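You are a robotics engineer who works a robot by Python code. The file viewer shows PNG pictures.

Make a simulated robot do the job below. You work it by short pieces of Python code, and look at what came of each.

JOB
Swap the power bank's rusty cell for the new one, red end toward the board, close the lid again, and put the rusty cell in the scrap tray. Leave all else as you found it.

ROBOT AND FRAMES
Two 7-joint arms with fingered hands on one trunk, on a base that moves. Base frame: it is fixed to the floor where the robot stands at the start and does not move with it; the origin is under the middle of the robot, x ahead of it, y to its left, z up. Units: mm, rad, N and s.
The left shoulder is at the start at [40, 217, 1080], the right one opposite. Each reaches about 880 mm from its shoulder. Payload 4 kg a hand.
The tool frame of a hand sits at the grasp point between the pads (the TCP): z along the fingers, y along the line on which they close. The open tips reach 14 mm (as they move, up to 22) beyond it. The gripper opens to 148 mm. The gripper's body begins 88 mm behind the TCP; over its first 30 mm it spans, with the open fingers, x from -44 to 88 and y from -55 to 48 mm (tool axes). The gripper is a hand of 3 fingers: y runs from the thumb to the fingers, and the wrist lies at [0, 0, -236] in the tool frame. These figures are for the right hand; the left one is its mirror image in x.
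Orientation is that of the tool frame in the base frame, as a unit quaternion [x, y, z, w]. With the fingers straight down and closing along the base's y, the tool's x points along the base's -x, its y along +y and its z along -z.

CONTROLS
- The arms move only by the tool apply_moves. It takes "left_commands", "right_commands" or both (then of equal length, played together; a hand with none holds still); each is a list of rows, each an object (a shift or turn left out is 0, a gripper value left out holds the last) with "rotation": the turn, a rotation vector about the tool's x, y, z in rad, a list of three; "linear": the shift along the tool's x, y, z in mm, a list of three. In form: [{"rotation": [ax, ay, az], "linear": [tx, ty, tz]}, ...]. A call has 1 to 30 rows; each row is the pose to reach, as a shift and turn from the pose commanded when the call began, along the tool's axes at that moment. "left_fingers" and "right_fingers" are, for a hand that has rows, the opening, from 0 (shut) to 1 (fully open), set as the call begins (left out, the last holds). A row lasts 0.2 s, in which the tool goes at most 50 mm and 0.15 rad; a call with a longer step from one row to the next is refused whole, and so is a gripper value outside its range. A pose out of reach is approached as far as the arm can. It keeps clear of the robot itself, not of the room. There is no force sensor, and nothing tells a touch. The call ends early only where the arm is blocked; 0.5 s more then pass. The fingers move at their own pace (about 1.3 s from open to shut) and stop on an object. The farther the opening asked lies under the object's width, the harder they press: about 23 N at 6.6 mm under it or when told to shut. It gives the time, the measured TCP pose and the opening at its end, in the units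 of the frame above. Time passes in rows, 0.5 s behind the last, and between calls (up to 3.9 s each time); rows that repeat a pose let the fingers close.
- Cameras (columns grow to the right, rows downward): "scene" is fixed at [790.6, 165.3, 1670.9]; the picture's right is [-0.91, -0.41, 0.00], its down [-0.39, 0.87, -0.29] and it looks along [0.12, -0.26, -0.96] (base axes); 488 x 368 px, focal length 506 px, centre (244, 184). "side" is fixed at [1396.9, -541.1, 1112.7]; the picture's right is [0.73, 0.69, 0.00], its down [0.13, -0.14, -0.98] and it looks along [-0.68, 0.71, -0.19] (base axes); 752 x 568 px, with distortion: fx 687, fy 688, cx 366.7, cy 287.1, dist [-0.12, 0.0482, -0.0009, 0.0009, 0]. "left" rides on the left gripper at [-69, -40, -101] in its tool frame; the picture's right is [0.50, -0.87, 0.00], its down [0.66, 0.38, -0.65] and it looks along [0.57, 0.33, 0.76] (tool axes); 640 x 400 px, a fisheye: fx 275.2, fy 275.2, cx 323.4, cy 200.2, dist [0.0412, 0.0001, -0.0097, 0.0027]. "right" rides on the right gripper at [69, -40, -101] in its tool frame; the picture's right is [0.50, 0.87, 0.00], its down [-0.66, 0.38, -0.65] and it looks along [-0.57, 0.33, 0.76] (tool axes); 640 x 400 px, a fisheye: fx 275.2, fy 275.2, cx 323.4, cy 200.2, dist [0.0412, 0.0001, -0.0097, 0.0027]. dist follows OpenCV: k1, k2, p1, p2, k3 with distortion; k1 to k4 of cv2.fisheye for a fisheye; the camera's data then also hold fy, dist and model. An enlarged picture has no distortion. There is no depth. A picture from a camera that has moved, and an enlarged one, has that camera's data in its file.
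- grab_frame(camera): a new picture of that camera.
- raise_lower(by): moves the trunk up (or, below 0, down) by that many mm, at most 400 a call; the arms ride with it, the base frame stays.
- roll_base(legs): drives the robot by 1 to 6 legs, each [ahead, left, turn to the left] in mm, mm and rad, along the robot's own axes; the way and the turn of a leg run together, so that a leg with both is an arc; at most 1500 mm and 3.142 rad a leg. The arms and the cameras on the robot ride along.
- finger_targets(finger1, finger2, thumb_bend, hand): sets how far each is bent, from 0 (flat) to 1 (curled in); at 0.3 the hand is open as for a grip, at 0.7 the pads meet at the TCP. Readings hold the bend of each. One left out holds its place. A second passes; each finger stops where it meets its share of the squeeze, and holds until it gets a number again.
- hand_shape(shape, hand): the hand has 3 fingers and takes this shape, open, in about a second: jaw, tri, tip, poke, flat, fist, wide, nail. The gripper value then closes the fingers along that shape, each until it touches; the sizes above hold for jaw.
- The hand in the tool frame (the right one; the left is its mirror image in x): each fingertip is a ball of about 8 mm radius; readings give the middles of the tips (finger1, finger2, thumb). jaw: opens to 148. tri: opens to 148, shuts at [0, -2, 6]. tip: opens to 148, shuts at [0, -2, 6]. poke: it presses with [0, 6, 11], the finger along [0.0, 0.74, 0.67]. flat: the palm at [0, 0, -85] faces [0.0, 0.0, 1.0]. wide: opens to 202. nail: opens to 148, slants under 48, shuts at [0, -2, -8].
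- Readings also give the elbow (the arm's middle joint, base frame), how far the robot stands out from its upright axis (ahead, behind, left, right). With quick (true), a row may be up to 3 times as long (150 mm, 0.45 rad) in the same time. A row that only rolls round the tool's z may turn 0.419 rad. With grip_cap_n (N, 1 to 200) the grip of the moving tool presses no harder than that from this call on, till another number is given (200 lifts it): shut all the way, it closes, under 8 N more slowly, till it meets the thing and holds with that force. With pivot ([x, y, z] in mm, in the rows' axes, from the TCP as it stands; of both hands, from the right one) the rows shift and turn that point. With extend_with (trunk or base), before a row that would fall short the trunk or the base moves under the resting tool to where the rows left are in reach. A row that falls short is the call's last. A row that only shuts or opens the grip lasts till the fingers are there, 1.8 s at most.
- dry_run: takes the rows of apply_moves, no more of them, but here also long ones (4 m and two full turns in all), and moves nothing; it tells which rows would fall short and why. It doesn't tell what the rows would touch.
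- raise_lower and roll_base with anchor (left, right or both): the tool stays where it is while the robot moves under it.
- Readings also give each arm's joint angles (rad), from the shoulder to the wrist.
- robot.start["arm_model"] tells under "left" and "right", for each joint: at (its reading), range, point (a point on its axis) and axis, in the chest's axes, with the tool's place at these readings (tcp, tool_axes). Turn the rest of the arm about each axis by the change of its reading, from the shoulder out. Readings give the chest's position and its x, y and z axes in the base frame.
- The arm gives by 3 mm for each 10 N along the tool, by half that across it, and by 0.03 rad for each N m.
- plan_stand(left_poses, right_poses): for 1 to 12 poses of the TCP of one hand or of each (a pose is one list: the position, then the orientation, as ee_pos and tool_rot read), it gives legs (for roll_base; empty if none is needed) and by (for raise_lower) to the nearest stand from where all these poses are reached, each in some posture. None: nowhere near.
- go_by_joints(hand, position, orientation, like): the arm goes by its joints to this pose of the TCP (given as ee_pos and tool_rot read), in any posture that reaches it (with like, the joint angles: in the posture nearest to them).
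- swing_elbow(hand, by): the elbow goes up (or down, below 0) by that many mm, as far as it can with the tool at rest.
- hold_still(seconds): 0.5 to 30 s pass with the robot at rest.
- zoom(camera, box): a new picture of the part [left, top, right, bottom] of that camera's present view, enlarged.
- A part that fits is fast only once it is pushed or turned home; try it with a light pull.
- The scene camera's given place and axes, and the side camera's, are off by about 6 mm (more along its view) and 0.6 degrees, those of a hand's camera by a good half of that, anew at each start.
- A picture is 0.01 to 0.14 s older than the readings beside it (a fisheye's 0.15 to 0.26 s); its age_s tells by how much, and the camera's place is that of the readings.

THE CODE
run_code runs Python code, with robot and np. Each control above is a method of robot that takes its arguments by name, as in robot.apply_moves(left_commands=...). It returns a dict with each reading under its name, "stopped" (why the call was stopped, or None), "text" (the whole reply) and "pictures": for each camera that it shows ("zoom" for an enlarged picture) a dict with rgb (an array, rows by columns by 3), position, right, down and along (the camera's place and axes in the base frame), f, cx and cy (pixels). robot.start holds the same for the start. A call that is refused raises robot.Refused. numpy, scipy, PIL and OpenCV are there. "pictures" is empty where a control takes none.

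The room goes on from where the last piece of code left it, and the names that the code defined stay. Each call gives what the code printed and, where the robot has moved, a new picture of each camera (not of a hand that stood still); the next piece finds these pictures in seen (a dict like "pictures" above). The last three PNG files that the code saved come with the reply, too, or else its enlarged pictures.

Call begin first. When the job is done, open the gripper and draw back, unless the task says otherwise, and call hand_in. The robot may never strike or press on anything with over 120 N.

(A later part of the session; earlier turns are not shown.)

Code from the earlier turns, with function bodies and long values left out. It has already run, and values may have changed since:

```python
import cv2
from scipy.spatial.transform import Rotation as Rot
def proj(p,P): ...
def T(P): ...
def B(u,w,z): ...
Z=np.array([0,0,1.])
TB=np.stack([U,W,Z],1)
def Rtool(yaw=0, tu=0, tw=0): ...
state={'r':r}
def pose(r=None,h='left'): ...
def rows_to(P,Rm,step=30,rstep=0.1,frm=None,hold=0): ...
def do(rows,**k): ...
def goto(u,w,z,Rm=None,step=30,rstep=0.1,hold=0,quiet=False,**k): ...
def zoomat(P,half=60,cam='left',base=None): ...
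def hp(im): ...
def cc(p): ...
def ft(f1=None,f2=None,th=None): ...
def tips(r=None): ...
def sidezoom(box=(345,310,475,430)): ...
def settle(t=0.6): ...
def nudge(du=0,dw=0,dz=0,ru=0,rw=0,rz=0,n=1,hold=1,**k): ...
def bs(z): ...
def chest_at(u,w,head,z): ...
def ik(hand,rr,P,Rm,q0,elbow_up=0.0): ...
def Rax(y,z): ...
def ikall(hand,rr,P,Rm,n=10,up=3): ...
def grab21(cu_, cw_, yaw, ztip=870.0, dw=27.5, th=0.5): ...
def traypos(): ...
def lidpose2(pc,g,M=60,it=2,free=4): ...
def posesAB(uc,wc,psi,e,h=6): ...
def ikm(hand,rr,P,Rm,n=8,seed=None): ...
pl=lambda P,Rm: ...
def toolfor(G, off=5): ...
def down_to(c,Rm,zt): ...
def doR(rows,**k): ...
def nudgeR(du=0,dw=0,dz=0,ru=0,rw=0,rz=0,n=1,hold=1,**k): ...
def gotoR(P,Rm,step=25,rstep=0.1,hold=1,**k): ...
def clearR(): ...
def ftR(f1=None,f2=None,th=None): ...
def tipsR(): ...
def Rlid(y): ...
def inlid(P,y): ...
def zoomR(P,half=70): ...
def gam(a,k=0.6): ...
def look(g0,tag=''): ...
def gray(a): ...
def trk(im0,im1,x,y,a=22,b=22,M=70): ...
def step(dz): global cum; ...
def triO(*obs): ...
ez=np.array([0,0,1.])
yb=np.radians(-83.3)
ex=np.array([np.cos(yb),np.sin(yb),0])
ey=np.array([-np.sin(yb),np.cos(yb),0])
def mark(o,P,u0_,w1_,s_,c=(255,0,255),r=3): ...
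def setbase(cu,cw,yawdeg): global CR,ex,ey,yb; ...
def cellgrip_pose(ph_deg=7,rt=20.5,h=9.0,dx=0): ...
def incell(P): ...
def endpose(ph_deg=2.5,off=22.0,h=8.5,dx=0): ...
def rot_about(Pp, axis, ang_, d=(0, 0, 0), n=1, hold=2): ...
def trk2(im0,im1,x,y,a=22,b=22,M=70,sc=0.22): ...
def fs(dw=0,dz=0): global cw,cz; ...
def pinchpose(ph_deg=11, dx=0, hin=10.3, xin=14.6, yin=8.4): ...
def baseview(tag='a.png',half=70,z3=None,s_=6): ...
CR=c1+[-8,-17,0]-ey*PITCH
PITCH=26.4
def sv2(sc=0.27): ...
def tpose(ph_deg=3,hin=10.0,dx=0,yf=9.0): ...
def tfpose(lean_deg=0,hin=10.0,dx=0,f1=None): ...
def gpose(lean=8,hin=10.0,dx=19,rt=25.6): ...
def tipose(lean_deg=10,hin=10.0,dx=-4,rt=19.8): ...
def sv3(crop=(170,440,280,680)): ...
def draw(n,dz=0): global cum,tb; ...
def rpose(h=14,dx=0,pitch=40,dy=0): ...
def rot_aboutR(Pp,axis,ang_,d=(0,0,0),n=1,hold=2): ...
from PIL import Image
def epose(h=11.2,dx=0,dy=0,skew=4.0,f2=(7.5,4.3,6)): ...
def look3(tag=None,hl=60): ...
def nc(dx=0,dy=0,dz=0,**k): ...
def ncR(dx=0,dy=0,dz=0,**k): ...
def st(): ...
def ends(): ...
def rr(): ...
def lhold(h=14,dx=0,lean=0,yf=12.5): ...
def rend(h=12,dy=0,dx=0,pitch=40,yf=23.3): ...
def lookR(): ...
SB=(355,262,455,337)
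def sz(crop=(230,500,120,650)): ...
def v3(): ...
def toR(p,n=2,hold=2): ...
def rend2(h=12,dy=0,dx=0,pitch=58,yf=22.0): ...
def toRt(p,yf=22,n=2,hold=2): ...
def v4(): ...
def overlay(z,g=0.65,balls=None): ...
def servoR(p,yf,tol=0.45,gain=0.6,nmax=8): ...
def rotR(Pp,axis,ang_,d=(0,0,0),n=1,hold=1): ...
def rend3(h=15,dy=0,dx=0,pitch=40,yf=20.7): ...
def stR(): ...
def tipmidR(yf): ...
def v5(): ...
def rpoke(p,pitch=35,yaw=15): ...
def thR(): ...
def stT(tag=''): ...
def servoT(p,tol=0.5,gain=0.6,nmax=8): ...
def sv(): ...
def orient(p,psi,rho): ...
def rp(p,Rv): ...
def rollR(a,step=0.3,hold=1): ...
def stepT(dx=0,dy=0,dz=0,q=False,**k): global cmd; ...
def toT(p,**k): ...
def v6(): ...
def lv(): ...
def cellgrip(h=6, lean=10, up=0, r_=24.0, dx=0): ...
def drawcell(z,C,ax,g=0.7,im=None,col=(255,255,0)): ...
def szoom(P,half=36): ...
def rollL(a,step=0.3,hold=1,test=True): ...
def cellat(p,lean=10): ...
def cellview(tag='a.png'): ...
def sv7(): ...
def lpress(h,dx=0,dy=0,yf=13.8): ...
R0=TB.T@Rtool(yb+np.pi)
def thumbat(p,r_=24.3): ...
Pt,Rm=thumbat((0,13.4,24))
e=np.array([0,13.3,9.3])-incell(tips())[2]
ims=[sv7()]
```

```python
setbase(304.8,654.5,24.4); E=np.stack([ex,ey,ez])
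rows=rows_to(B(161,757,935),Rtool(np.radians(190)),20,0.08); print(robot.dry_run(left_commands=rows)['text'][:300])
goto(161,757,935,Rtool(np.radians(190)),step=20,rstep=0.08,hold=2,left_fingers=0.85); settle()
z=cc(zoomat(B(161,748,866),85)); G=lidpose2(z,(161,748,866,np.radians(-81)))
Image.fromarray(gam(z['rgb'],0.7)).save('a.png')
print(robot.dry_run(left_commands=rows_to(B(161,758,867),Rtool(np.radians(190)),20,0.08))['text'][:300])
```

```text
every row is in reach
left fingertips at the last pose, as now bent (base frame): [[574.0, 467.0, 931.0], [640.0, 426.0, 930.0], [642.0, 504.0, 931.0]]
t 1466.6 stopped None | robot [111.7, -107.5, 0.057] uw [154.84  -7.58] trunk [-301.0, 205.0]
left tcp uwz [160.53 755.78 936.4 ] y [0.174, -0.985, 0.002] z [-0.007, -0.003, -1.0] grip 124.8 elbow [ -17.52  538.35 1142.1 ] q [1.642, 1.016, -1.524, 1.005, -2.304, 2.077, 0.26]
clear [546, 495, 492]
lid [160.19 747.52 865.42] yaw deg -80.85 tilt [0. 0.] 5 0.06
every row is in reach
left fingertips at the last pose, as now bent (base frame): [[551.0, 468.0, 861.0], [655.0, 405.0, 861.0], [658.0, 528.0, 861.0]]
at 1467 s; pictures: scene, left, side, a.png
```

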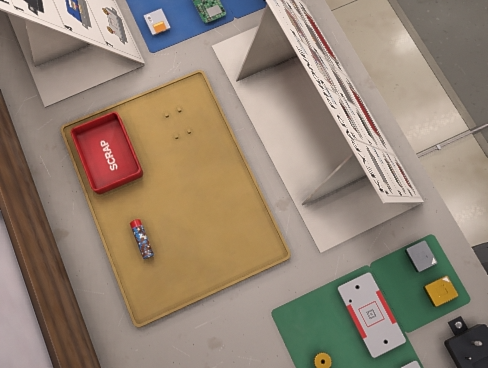

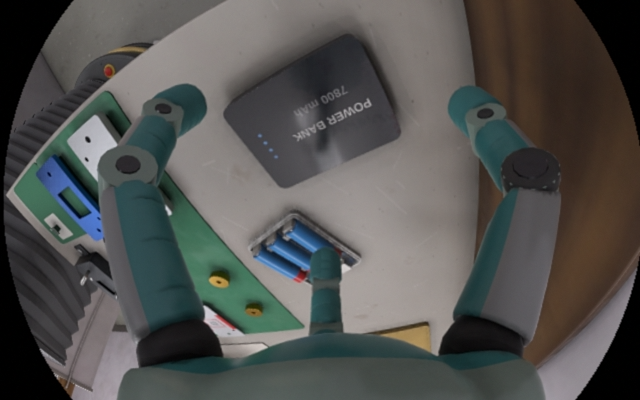

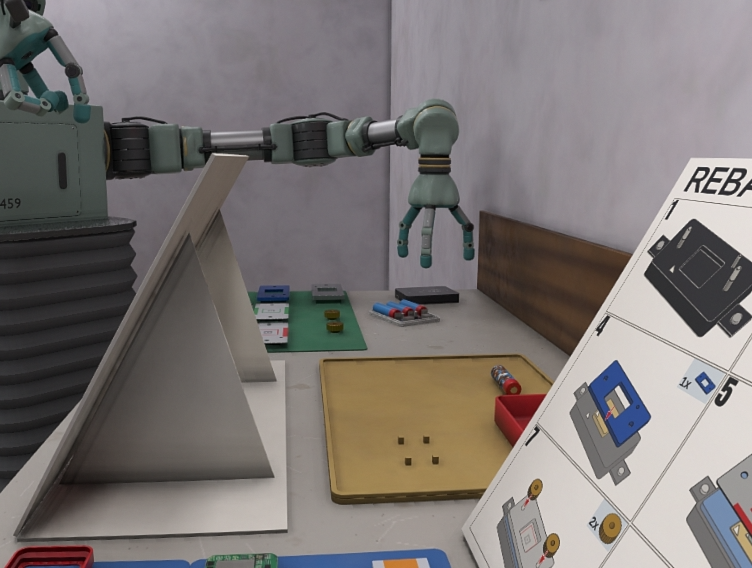

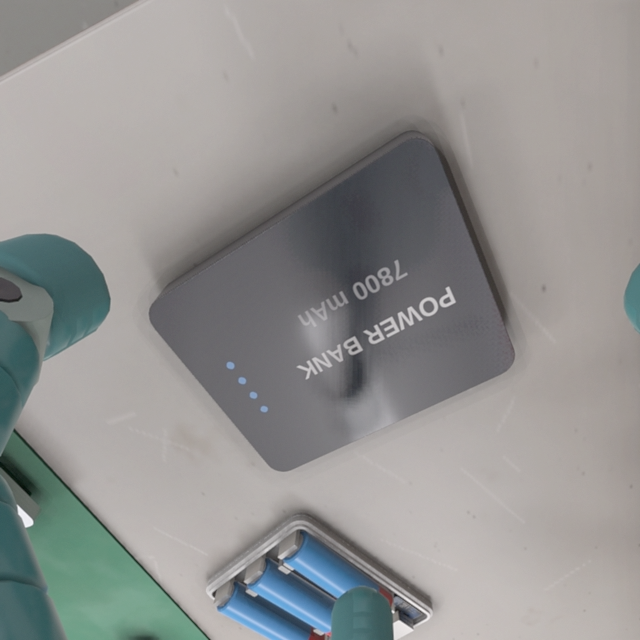

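```python
c,Rm=toolfor(G,8); print(c)
r=do([dict(linear=[0,0,0])]*2,left_fingers=0.76); print(r['left_fingertips'])
down_to(c,Rm,866.8)
print(inlid(tips(),G).round(1))
ft(0.42,0.42,0.43); settle(0.5)
ft(0.6,0.6,0.48); r=settle(1.2); print(r['left_bend'],r['left_fingertips'])
z=cc(zoomat(B(*G[:3]),110)); G2=lidpose2(z,G[:4]); print(inlid(tips(),G2).round(1))
Image.fromarray(gam(z['rgb'],0.7)).save('a.png')
Image.fromarray(gam(szoom(B(160,748,866),40)['rgb'],0.8)).save('b.png')
```

```text
[158.92 755.41 865.42]
[[-55.7, 31.5, 7.1], [54.3, 31.9, 6.3], [0.0, -64.6, 5.9]]
err [ 1.61 -1.76  0.6 ] [ 0.85 -1.81  0.27] [547, 491, 491]
err [0.04 1.25 0.4 ]
[[ 22.5 -54.3  -4.5]
 [ 22.5  55.4  -4.8]
 [-73.8   0.2  -4.1]]
[0.42, 0.42, 0.41] [[-51.7, 29.8, 6.3], [51.6, 30.7, 6.2], [0.2, -57.9, 6.2]] 86.7 None
[0.46, 0.45, 0.48] [[-45.4, 28.0, 7.3], [45.8, 28.3, 7.3], [-0.7, -46.3, 5.3]] 71.6 None
[0.46, 0.45, 0.49] [[-45.4, 28.0, 7.3], [45.8, 28.3, 7.3], [0.0, -45.9, 4.8]]
lid [162.41 744.61 867.62] yaw deg -80.87 tilt [0. 0.] 5 0.23
[[ 15.5 -47.   -7.7]
 [ 16.   44.2  -7.3]
 [-58.3  -1.5  -5.1]]
at 1478 s; pictures: scene, left, side, a.png, b.png
```

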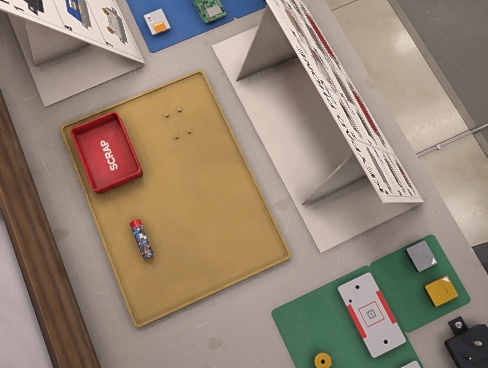

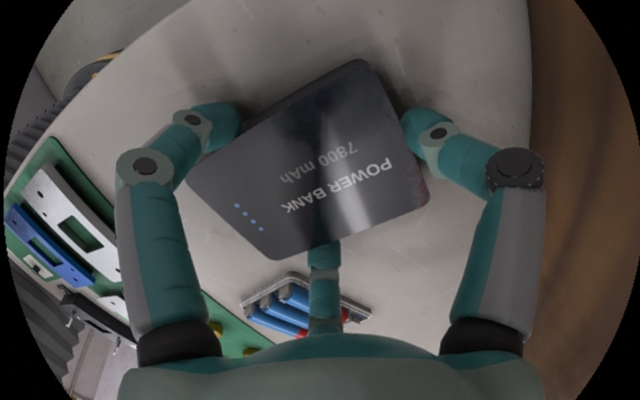

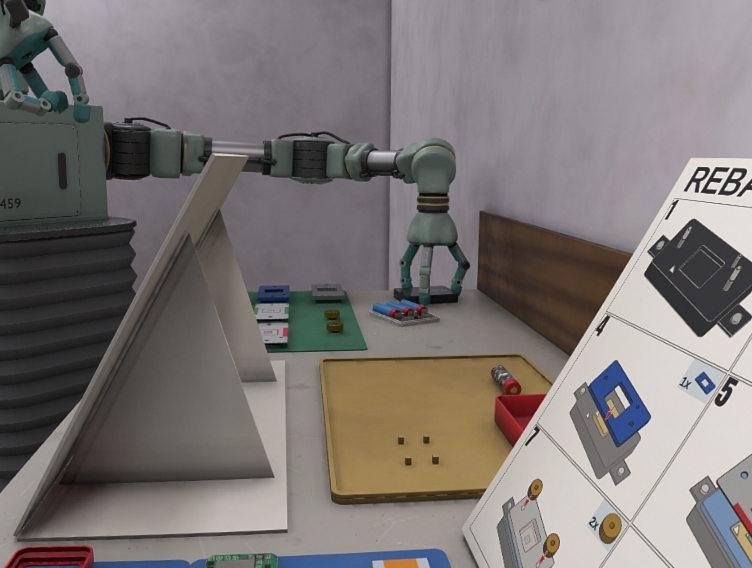

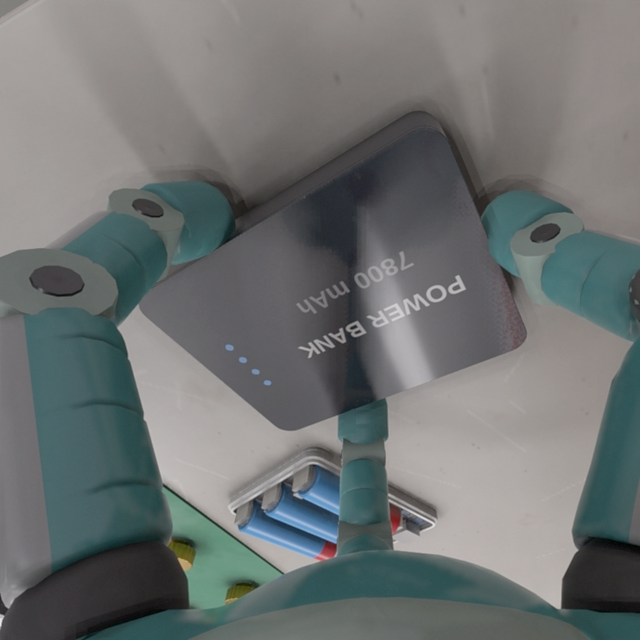

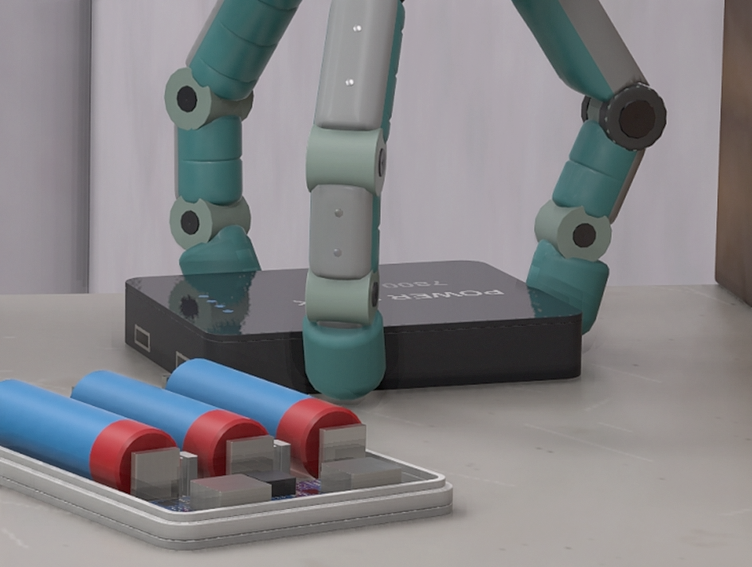

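```python
r=nudge(0,0,10,n=4,hold=0); r=nudge(0,0,40,n=4,hold=2); settle(); print(state['r']['left_fingertips'])
def lid_in_hand(g0,free=6,n=3):
    out=[]
    for i in range(n):
        z=cc(zoomat(B(*g0[:3]),110)); g=lidpose2(z,g0,free=free); P,Rm=z['pose']
        out.append(np.r_[Rm.T@(B(*g[:3])-P),Rot.from_matrix(Rm.T@TB@Rlid(g)).as_matrix()[:,0],Rot.from_matrix(Rm.T@TB@Rlid(g)).as_matrix()[:,2]])
        if i<n-1: settle(0.5)
    print(np.round(out,3)); return z,g,np.mean(out,0)
g0=G2.copy(); g0[2]+=49
z,G3,LH=lid_in_hand(g0)
Image.fromarray(gam(szoom(B(160,748,905),45)['rgb'],0.8)).save('b.png')
```

```text
[[-43.4, 28.7, 7.0], [45.8, 28.3, 7.3], [0.0, -45.9, 4.8]]
lid [163.45 743.55 917.22] yaw deg -80.41 tilt [0.01 0.02] 5 0.02
lid [163.51 743.61 917.22] yaw deg -80.42 tilt [0.01 0.02] 5 0.02
lid [163.45 743.55 917.12] yaw deg -80.41 tilt [0.01 0.02] 5 0.02
[[ 1.14 12.07 -0.82  0.01  1.    0.02  0.01  0.02 -1.  ]
 [ 1.16 11.94 -0.82  0.01  1.    0.02  0.01  0.02 -1.  ]
 [ 1.14 12.07 -0.82  0.01  1.    0.02  0.01  0.02 -1.  ]]
at 1482 s; pictures: scene, left, side, b.png
```

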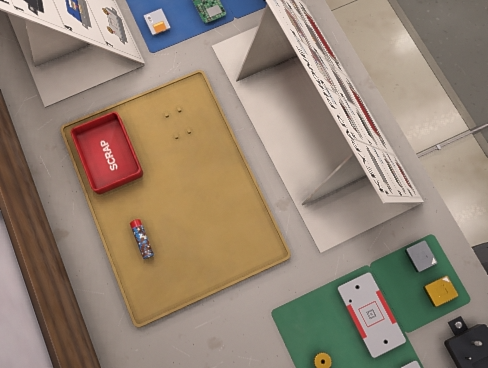

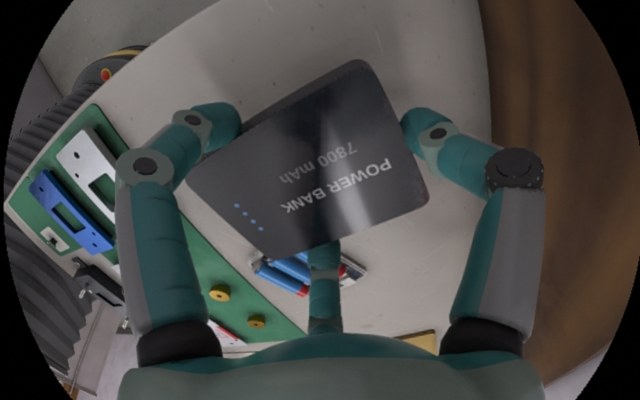

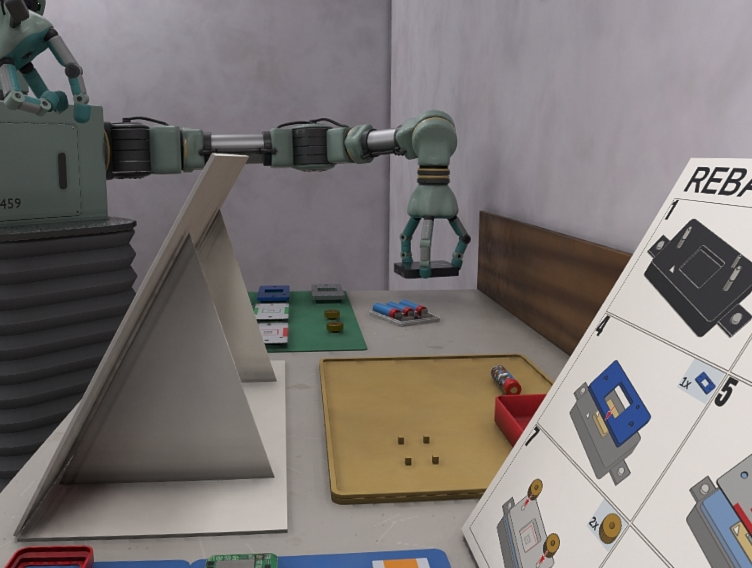

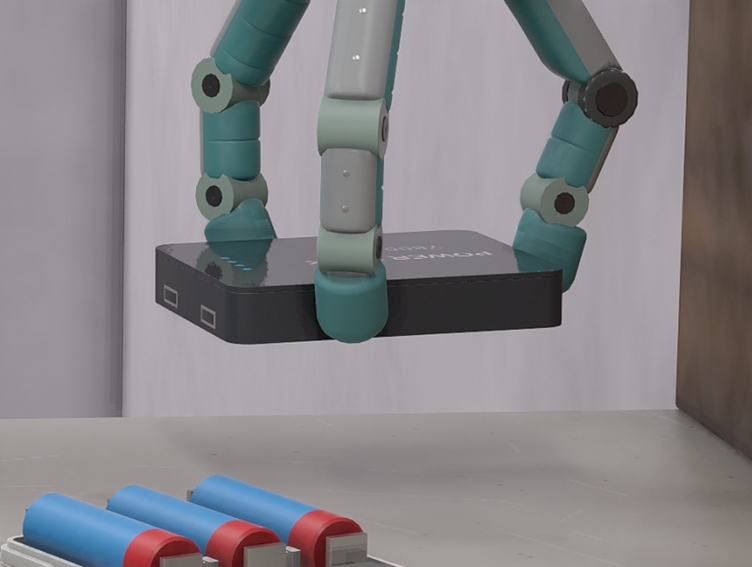

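```python
BC=CR+ex*9.6+ey*PITCH; BC[2]=872.6; print(BC)
LT=np.array([1.14,12.0,-0.8])
def lidto(c,yaw):
    a=np.array([np.cos(yaw),np.sin(yaw),0]); Rm=Rax(a,-Z)@Rot.from_rotvec([0,0,0.008]).as_matrix()
    return T(B(*c)-Rm@LT),Rm
Pt,Rm=lidto(BC+[0,0,48],yb); rows=rows_to(B(*Pt),Rm,15,0.08); print(len(rows),robot.dry_run(left_commands=rows)['text'][:200])
goto(*Pt,Rm,step=15,rstep=0.08,hold=2); settle()
Pt,Rm=lidto(BC+[0,0,26],yb); goto(*Pt,Rm,step=6,rstep=0.08,hold=2); settle(); print(state['r']['left_fingertips'])
z=cc(zoomat(B(*(BC+[0,0,10])),115)); G4=lidpose2(z,(BC[0],BC[1],BC[2]+26,yb),free=4)
Image.fromarray(gam(z['rgb'],0.7)).save('a.png')
SB2=(358,266,454,338)
Image.fromarray(gam(sidezoom(SB2)['rgb'],0.8)).save('b.png')
```

```text
[302.64 682.51 872.6 ]
23 every row is in reach
left fingertips at the last pose, as now bent (base frame): [[678.0, 268.0, 914.0], [704.0, 354.0, 914.0], [620.0, 332.0, 916.0]]
t 1487.1 stopped None | robot [111.7, -107.5, 0.057] uw [154.84  -7.58] trunk [-301.0, 205.0]
left tcp uwz [290.32 676.06 919.7 ] y [0.916, 0.4, -0.003] z [-0.002, -0.002, -1.0] grip 70.8 elbow [  48.78  537.8  1107.5 ] q [1.44, 0.836, -1.223, 1.243, -2.529, 2.22, 2.367]
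clear [501, 342, 340]
t 1489.0 stopped None | robot [111.7, -107.5, 0.057] uw [154.84  -7.58] trunk [-301.0, 205.0]
left tcp uwz [293.  676.8 897.8] y [0.913, 0.407, 0.004] z [0.003, 0.003, -1.0] grip 70.6 elbow [  47.7   539.65 1091.8 ] q [1.386, 0.834, -1.197, 1.251, -2.531, 2.171, 2.407]
clear [502, 339, 339]
[[-43.4, 28.7, 7.0], [45.8, 28.3, 7.3], [0.0, -45.9, 4.8]]
lid [303.44 682.99 898.12] yaw deg 24.06 tilt [0. 0.] 5 0.3
at 1490 s; pictures: scene, left, side, a.png, b.png
```

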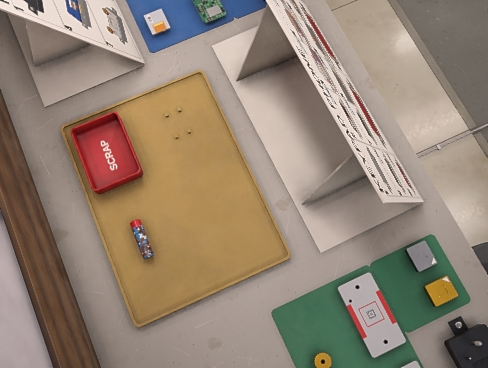

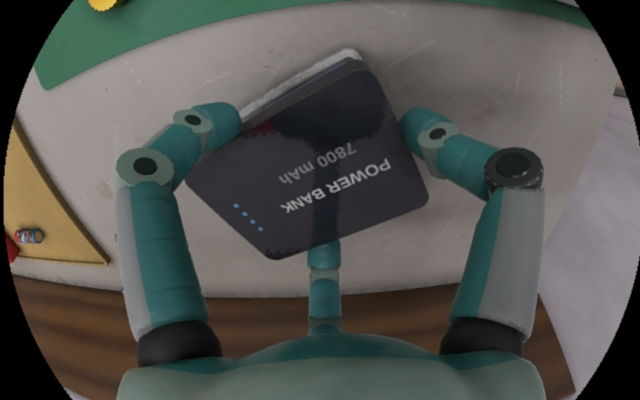

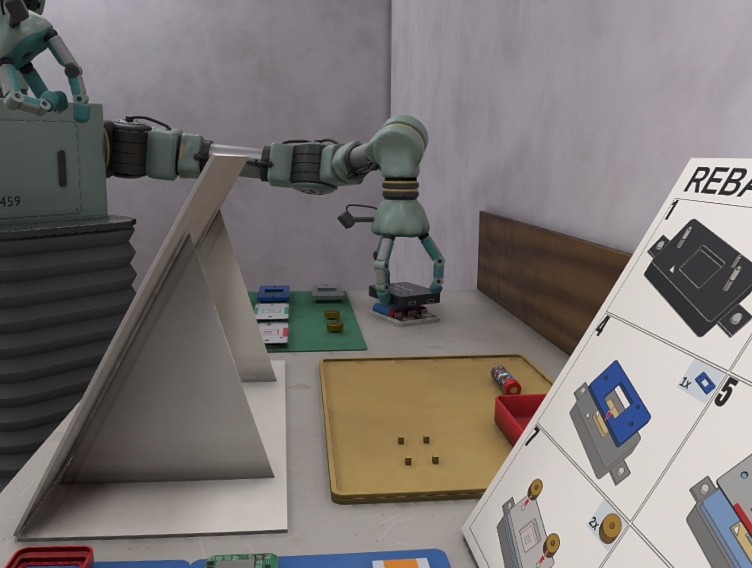

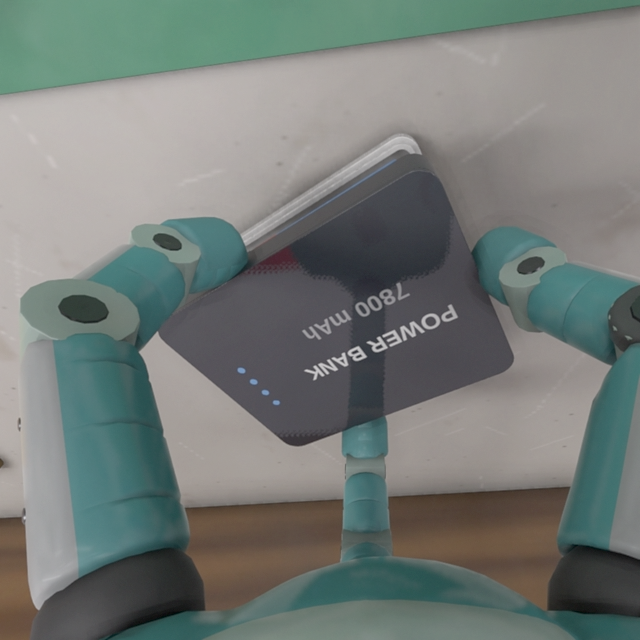

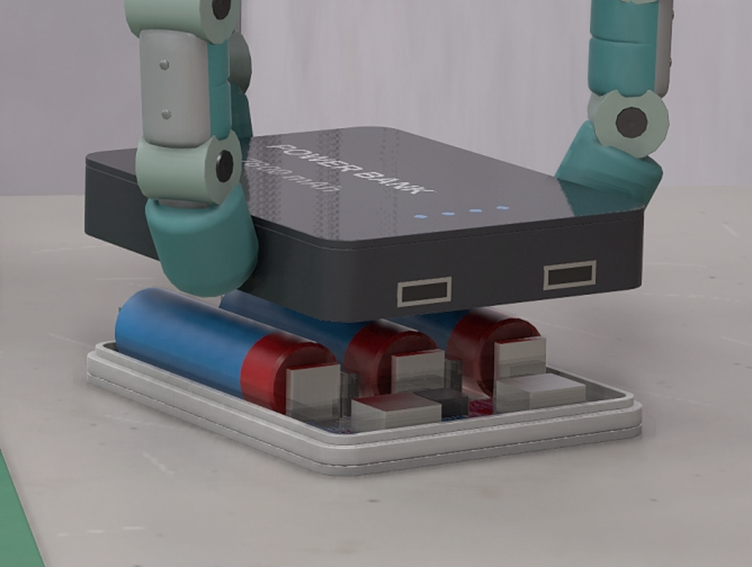

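```python
def rotL(Pp,axis,a_,d=(0,0,0),n=1,hold=1):
    P,Rm=pose(); Pt=T(P); rows=[]
    for i in range(n):
        k=(i+1)/n; Rr=Rot.from_rotvec(np.array(axis,float)*a_*k).as_matrix()
        dd=Rr@(Pt-Pp)+Pp-Pt+np.array(d,float)*k
        rows.append(dict(linear=(Rm.T@TB@dd).tolist(),rotation=(Rm.T@TB@(np.array(axis,float)*a_*k)).tolist()))
    return do(rows+[rows[-1]]*hold)
rotL(G4[:3]-[0,0,16],-ey,0.019,d=(0,0,-7),n=3,hold=2); settle()
def rrect(L=105.8,Wd=81.2,r_=7.5,n=8):
    pts=[]
    for cx,cy,a0 in ((L/2-r_,Wd/2-r_,0),(-L/2+r_,Wd/2-r_,90),(-L/2+r_,-Wd/2+r_,180),(L/2-r_,-Wd/2+r_,270)):
        for a_ in np.radians(np.linspace(a0,a0+90,n)): pts.append([cx+r_*np.cos(a_),cy+r_*np.sin(a_),0])
    return np.array(pts)
def outl(z,im,c,Rl,dz,col,sc=1.0,**k):
    p=rrect(**k); p=np.vstack([p[i]+(p[(i+1)%len(p)]-p[i])*np.linspace(0,1,4,endpoint=False)[:,None] for i in range(len(p))])
    q=(proj(z,((p+[0,0,dz])@Rl.T+c)@TB.T)+0.5)*sc-0.5; cv2.polylines(im,[np.round(q*8).astype(np.int32)],True,col,1,cv2.LINE_AA,3)
def lidcheck(g0):
    z=cc(zoomat(B(*(BC-ex*8-ey*12+[0,0,12])),88)); g=lidpose2(z,g0,free=6)
    im=cv2.resize(gam(z['rgb'],0.6),(1280,1280),interpolation=cv2.INTER_CUBIC)
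    outl(z,im,g[:3],Rlid(g),0,(0,255,0),2); outl(z,im,g[:3],Rlid(g),-16.8,(0,255,0),2)
    Rb=Rot.from_rotvec([0,0,yb]).as_matrix(); outl(z,im,BC,Rb,-16.8,(255,0,255),2); outl(z,im,BC,Rb,-23.2,(255,255,0),2)
    print('lid-base',np.round(E@(g[:3]-BC),1),'yaw',np.degrees(g[3]-yb).round(2),'tilt about ex,ey',np.round(E[:2,:2]@g[4:],3))
    Image.fromarray(im[:900,200:]).save('a.png'); Image.fromarray(gam(sidezoom(SB2)['rgb'],0.8)).save('b.png'); return z,g
z,G5=lidcheck(np.r_[G4[:2],G4[2]-7,G4[3],0,0])
```

```text
lid [303.37 681.85 892.06] yaw deg 24.55 tilt [-0.01 -0.01] 5 0.02
lid-base [ 0.4 -0.9 19.5] yaw 0.15 tilt about ex,ey [-0.01 -0.  ]
at 1491 s; pictures: scene, left, side, a.png, b.png
```

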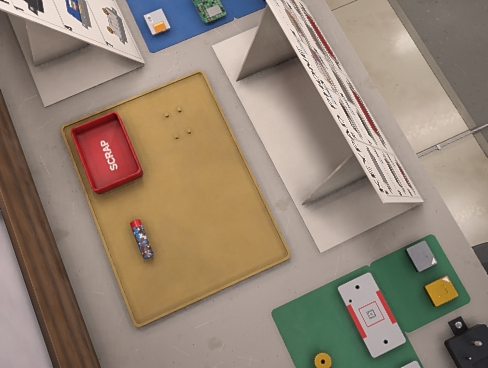

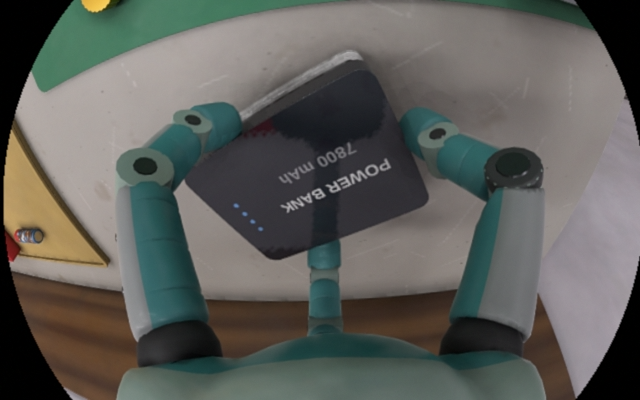

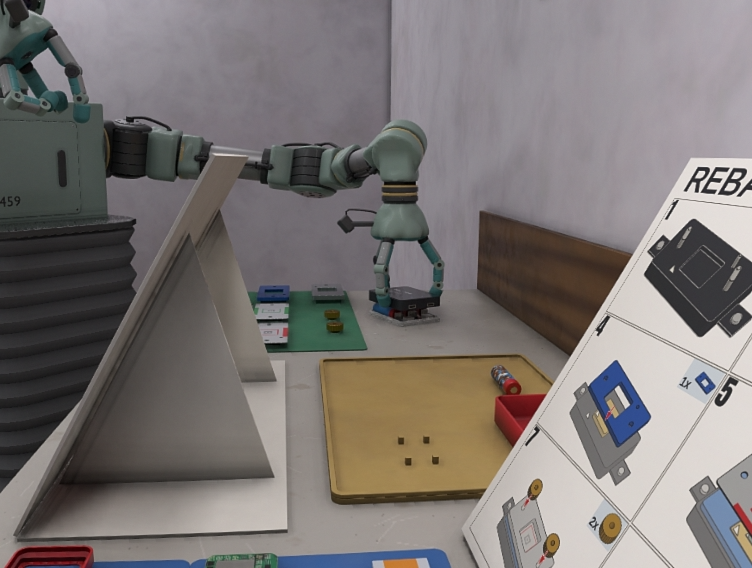

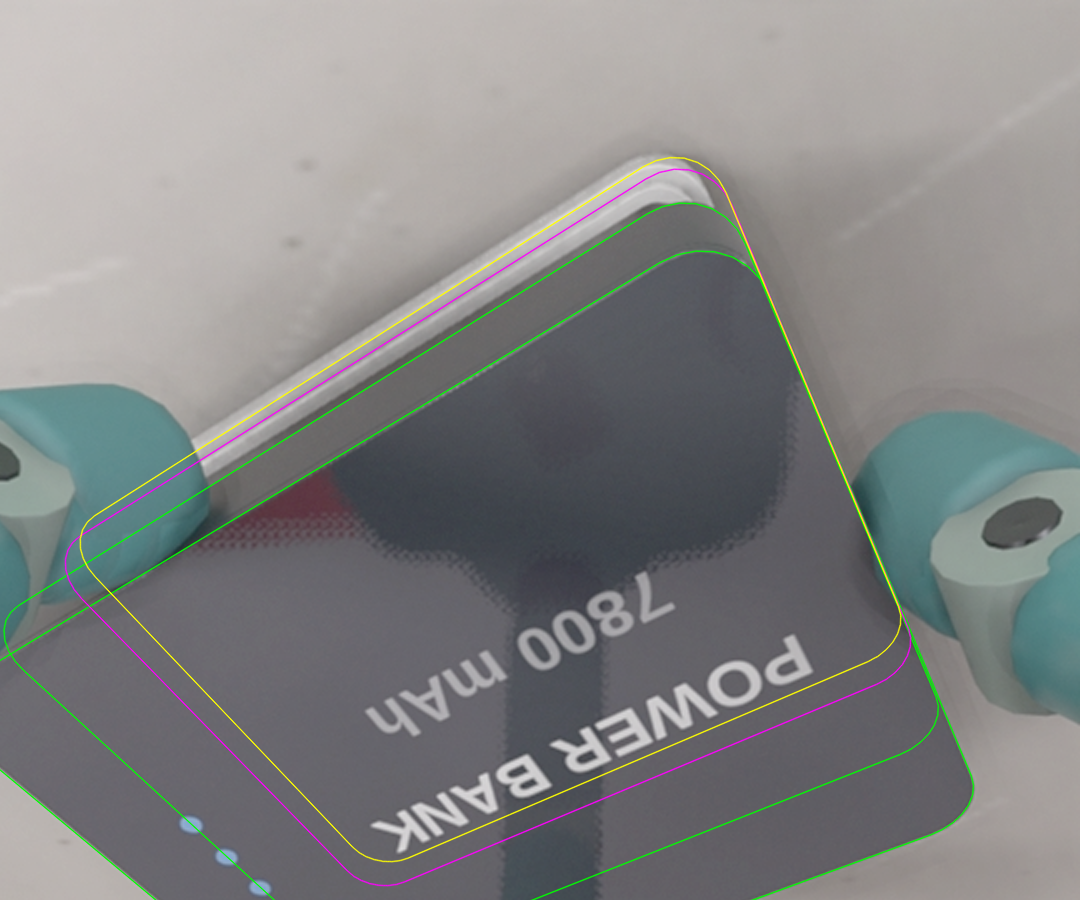

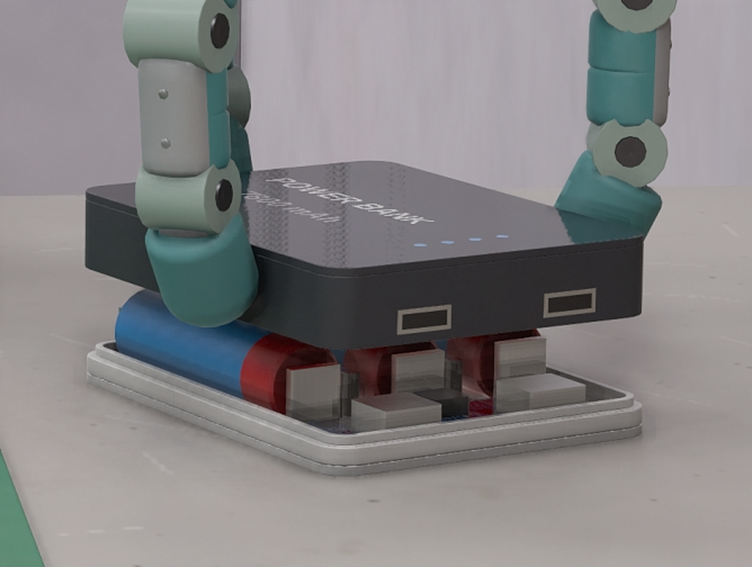

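```python
BC=BC+ex*0.9-ey*0.7
r=nc(0.5,0.1,-7,n=4,hold=1); r=nc(0,0,-5,n=4,hold=2); settle()
z,G5=lidcheck(np.r_[G5[:2],G5[2]-12,G5[3:]])
```

```text
lid [304.9  682.69 881.39] yaw deg 24.48 tilt [-0.01 -0.01] 5 0.02
lid-base [ 1.2 -0.1  8.8] yaw 0.08 tilt about ex,ey [-0.01 -0.  ]
at 1495 s; pictures: scene, left, side, a.png, b.png
```

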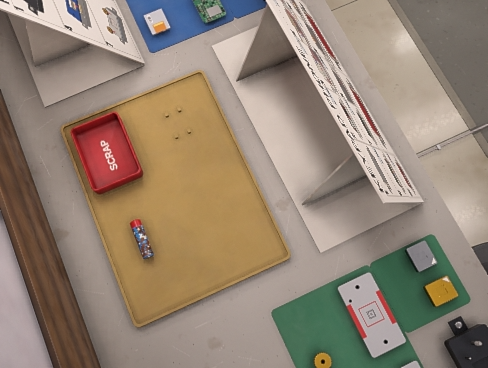

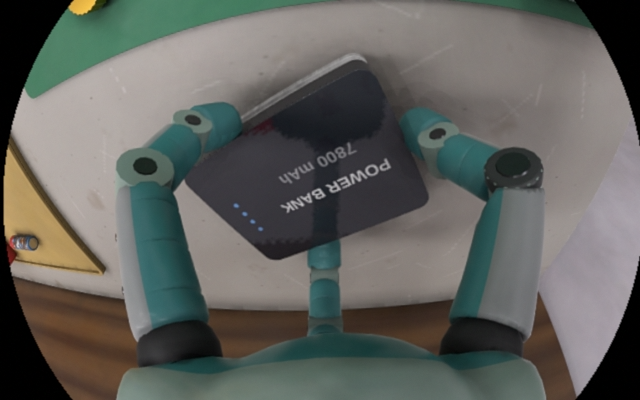

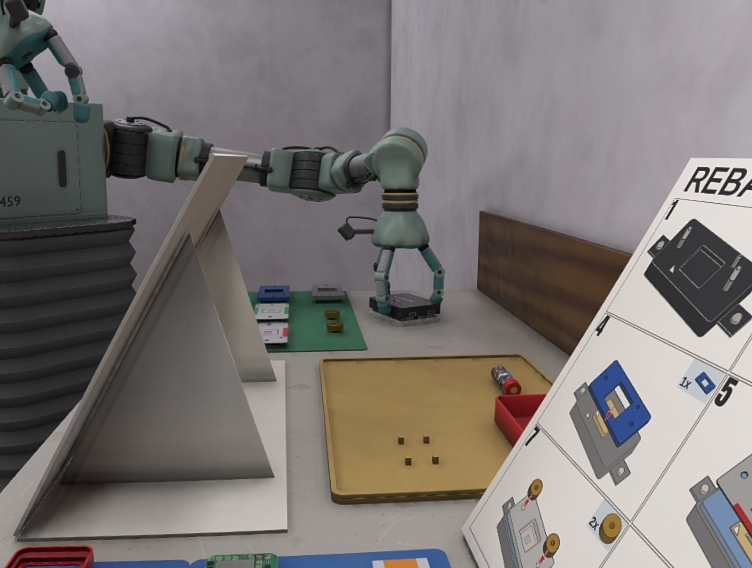

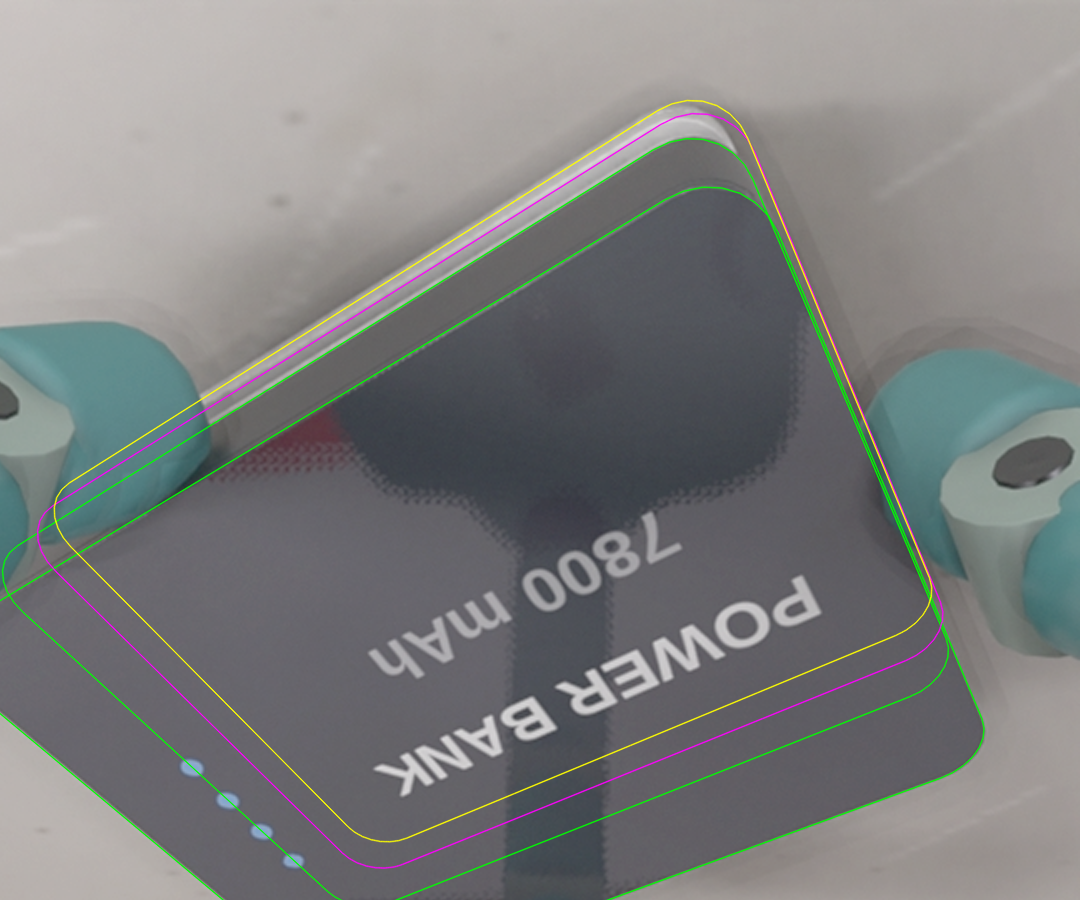

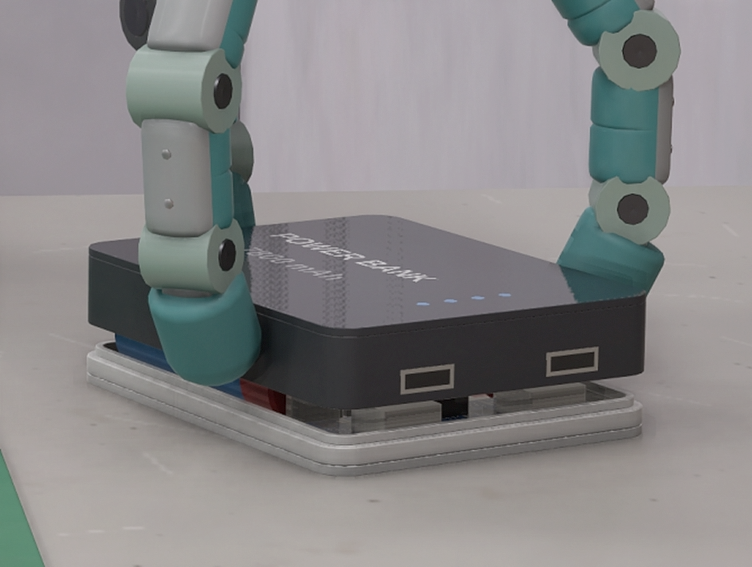

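```python
def sv8(): return gam(sidezoom(SB2)['rgb'],0.7)[230:490,60:680]
ims=[]
for d_ in ((-0.4,-0.15,-2.5),(0,0,-2),(0,0,-2),(0,0,-2)):
    r=nc(*d_,n=2,hold=1); print(T(r['left_ee_pos']),r['left_fingertips']); ims.append(sv8())
Image.fromarray(np.vstack([np.hstack(ims[:2]),np.hstack(ims[2:])])).save('c.png')
z,G5=lidcheck(np.r_[G5[:2],G5[2]-7,G5[3:]])
```

```text
[293.97 675.52 876.5 ] [[-43.4, 28.7, 7.0], [45.8, 28.3, 7.3], [0.0, -45.9, 4.8]]
[294.31 677.41 873.9 ] [[-43.4, 28.7, 7.0], [45.8, 28.3, 7.3], [0.0, -45.9, 4.8]]
[293.45 677.19 873.1 ] [[-43.4, 28.7, 7.0], [45.8, 28.3, 7.3], [-0.5, -45.0, 5.9]]
[293.55 676.62 872.2 ] [[-43.4, 28.7, 7.0], [45.8, 28.3, 7.3], [-0.5, -45.0, 5.9]]
lid [305.12 683.3  873.76] yaw deg 24.57 tilt [-0.01 -0.01] 5 0.02
lid-base [1.7 0.4 1.2] yaw 0.17 tilt about ex,ey [-0.01 -0.  ]
at 1498 s; pictures: scene, left, side, c.png, a.png, b.png
```

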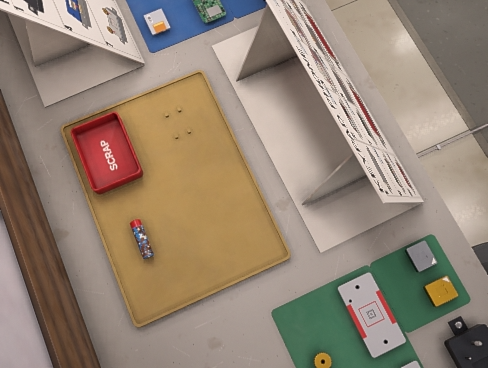

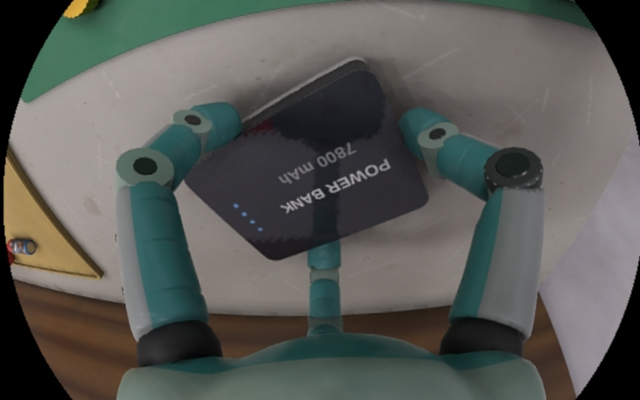

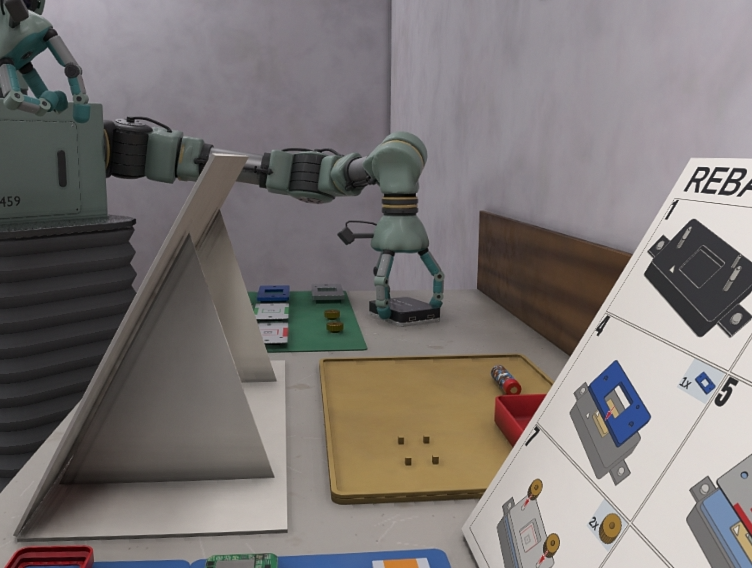

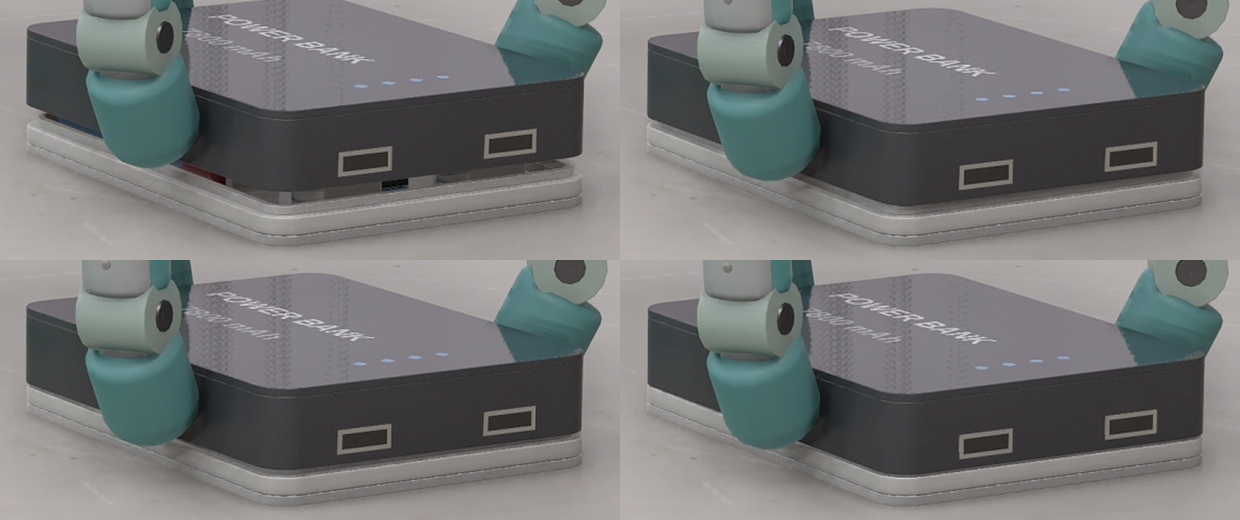

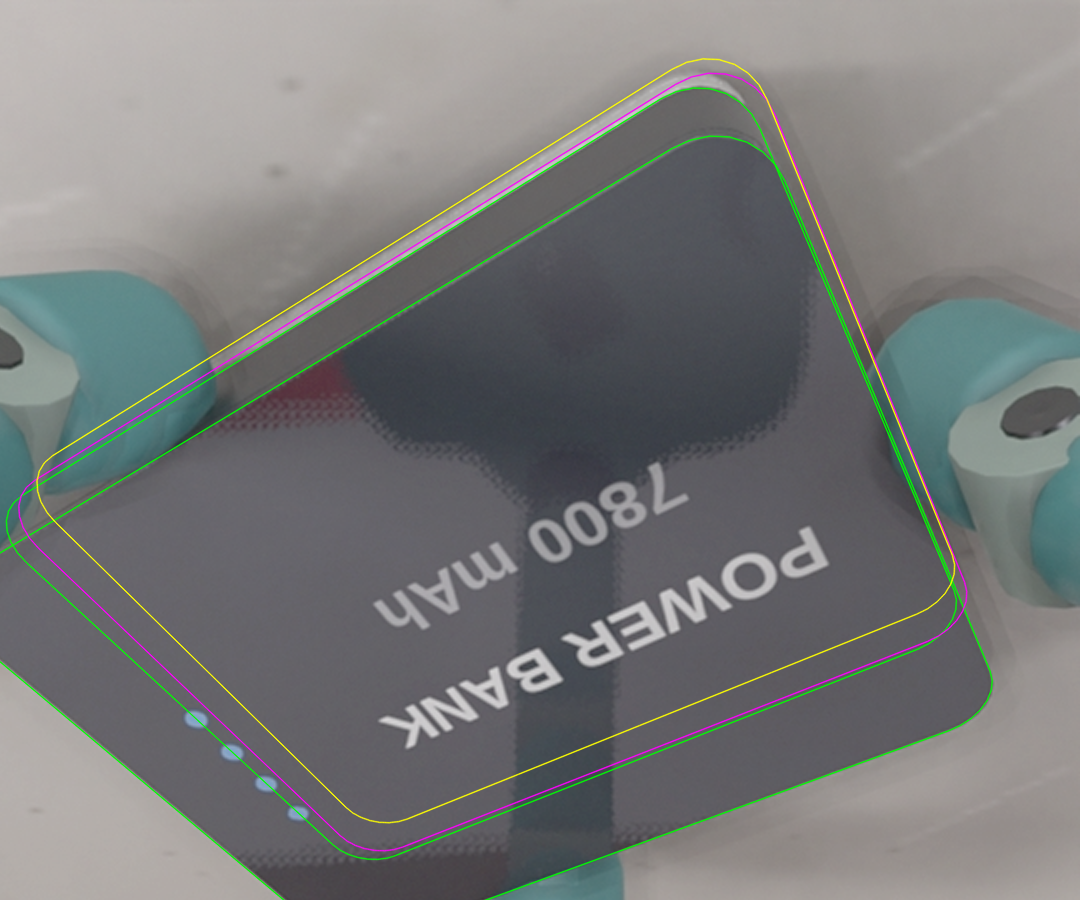

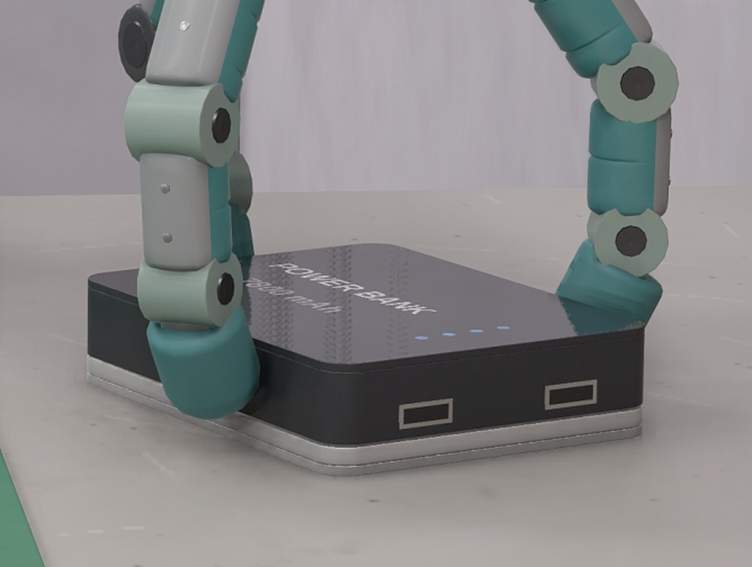

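```python
r=nc(0,0,1.2,n=1,hold=0)
ft(0.40,0.40,0.40); r=nc(0,0,28,n=4,hold=1)
z=cc(zoomat(B(*BC),110)); G6=lidpose2(z,(BC[0],BC[1],873,yb),free=4)
c,Rm=toolfor(G6,0); goto(c[0],c[1],895,Rm,step=8,hold=5,left_fingers=0.36); print(state['r']['left_fingertips'])
ims=[]
zs=T(state['r']['left_ee_pos'])[2]; r=nudge(0,0,889-zs,n=2,hold=1); ims.append(sv8())
for dz in (-4,-4,-3):
    r=nudge(0,0,dz,n=3,hold=1); print(T(r['left_ee_pos']),r['left_fingertips'],r['stopped']); ims.append(sv8())
Image.fromarray(np.vstack([np.hstack(ims[:2]),np.hstack(ims[2:])])).save('c.png')
```

```text
[0.4, 0.4, 0.39] [[-55.2, 32.0, 6.0], [55.0, 31.9, 6.0], [0.2, -63.9, 5.6]] 95.4 None
lid [304.77 681.9  874.1 ] yaw deg 24.33 tilt [0. 0.] 5 0.08
t 1502.7 stopped None | robot [111.7, -107.5, 0.057] uw [154.84  -7.58] trunk [-301.0, 205.0]
left tcp uwz [306.07 682.5  894.8 ] y [0.91, 0.414, -0.0] z [-0.002, 0.002, -1.0] grip 51.4 elbow [  64.07  537.47 1090.3 ] q [1.396, 0.789, -1.206, 1.171, -2.534, 2.154, 2.389]
clear [488, 334, 334]
[[-29.1, 16.8, 5.2], [29.3, 17.2, 6.1], [-0.3, -34.4, 6.3]]
[306.77 683.37 888.1 ] [[-30.1, 18.4, 6.4], [30.1, 17.3, 5.8], [-0.3, -34.4, 6.3]] None
[306.42 682.4  884.3 ] [[-22.3, 12.6, 3.2], [21.6, 11.6, 2.9], [0.2, -29.9, 3.2]] None
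[308.04 682.22 887.6 ] [[-30.7, 17.0, 5.8], [31.3, 18.8, 6.4], [0.1, -35.8, 6.5]] None
at 1507 s; pictures: scene, left, side, c.png
```

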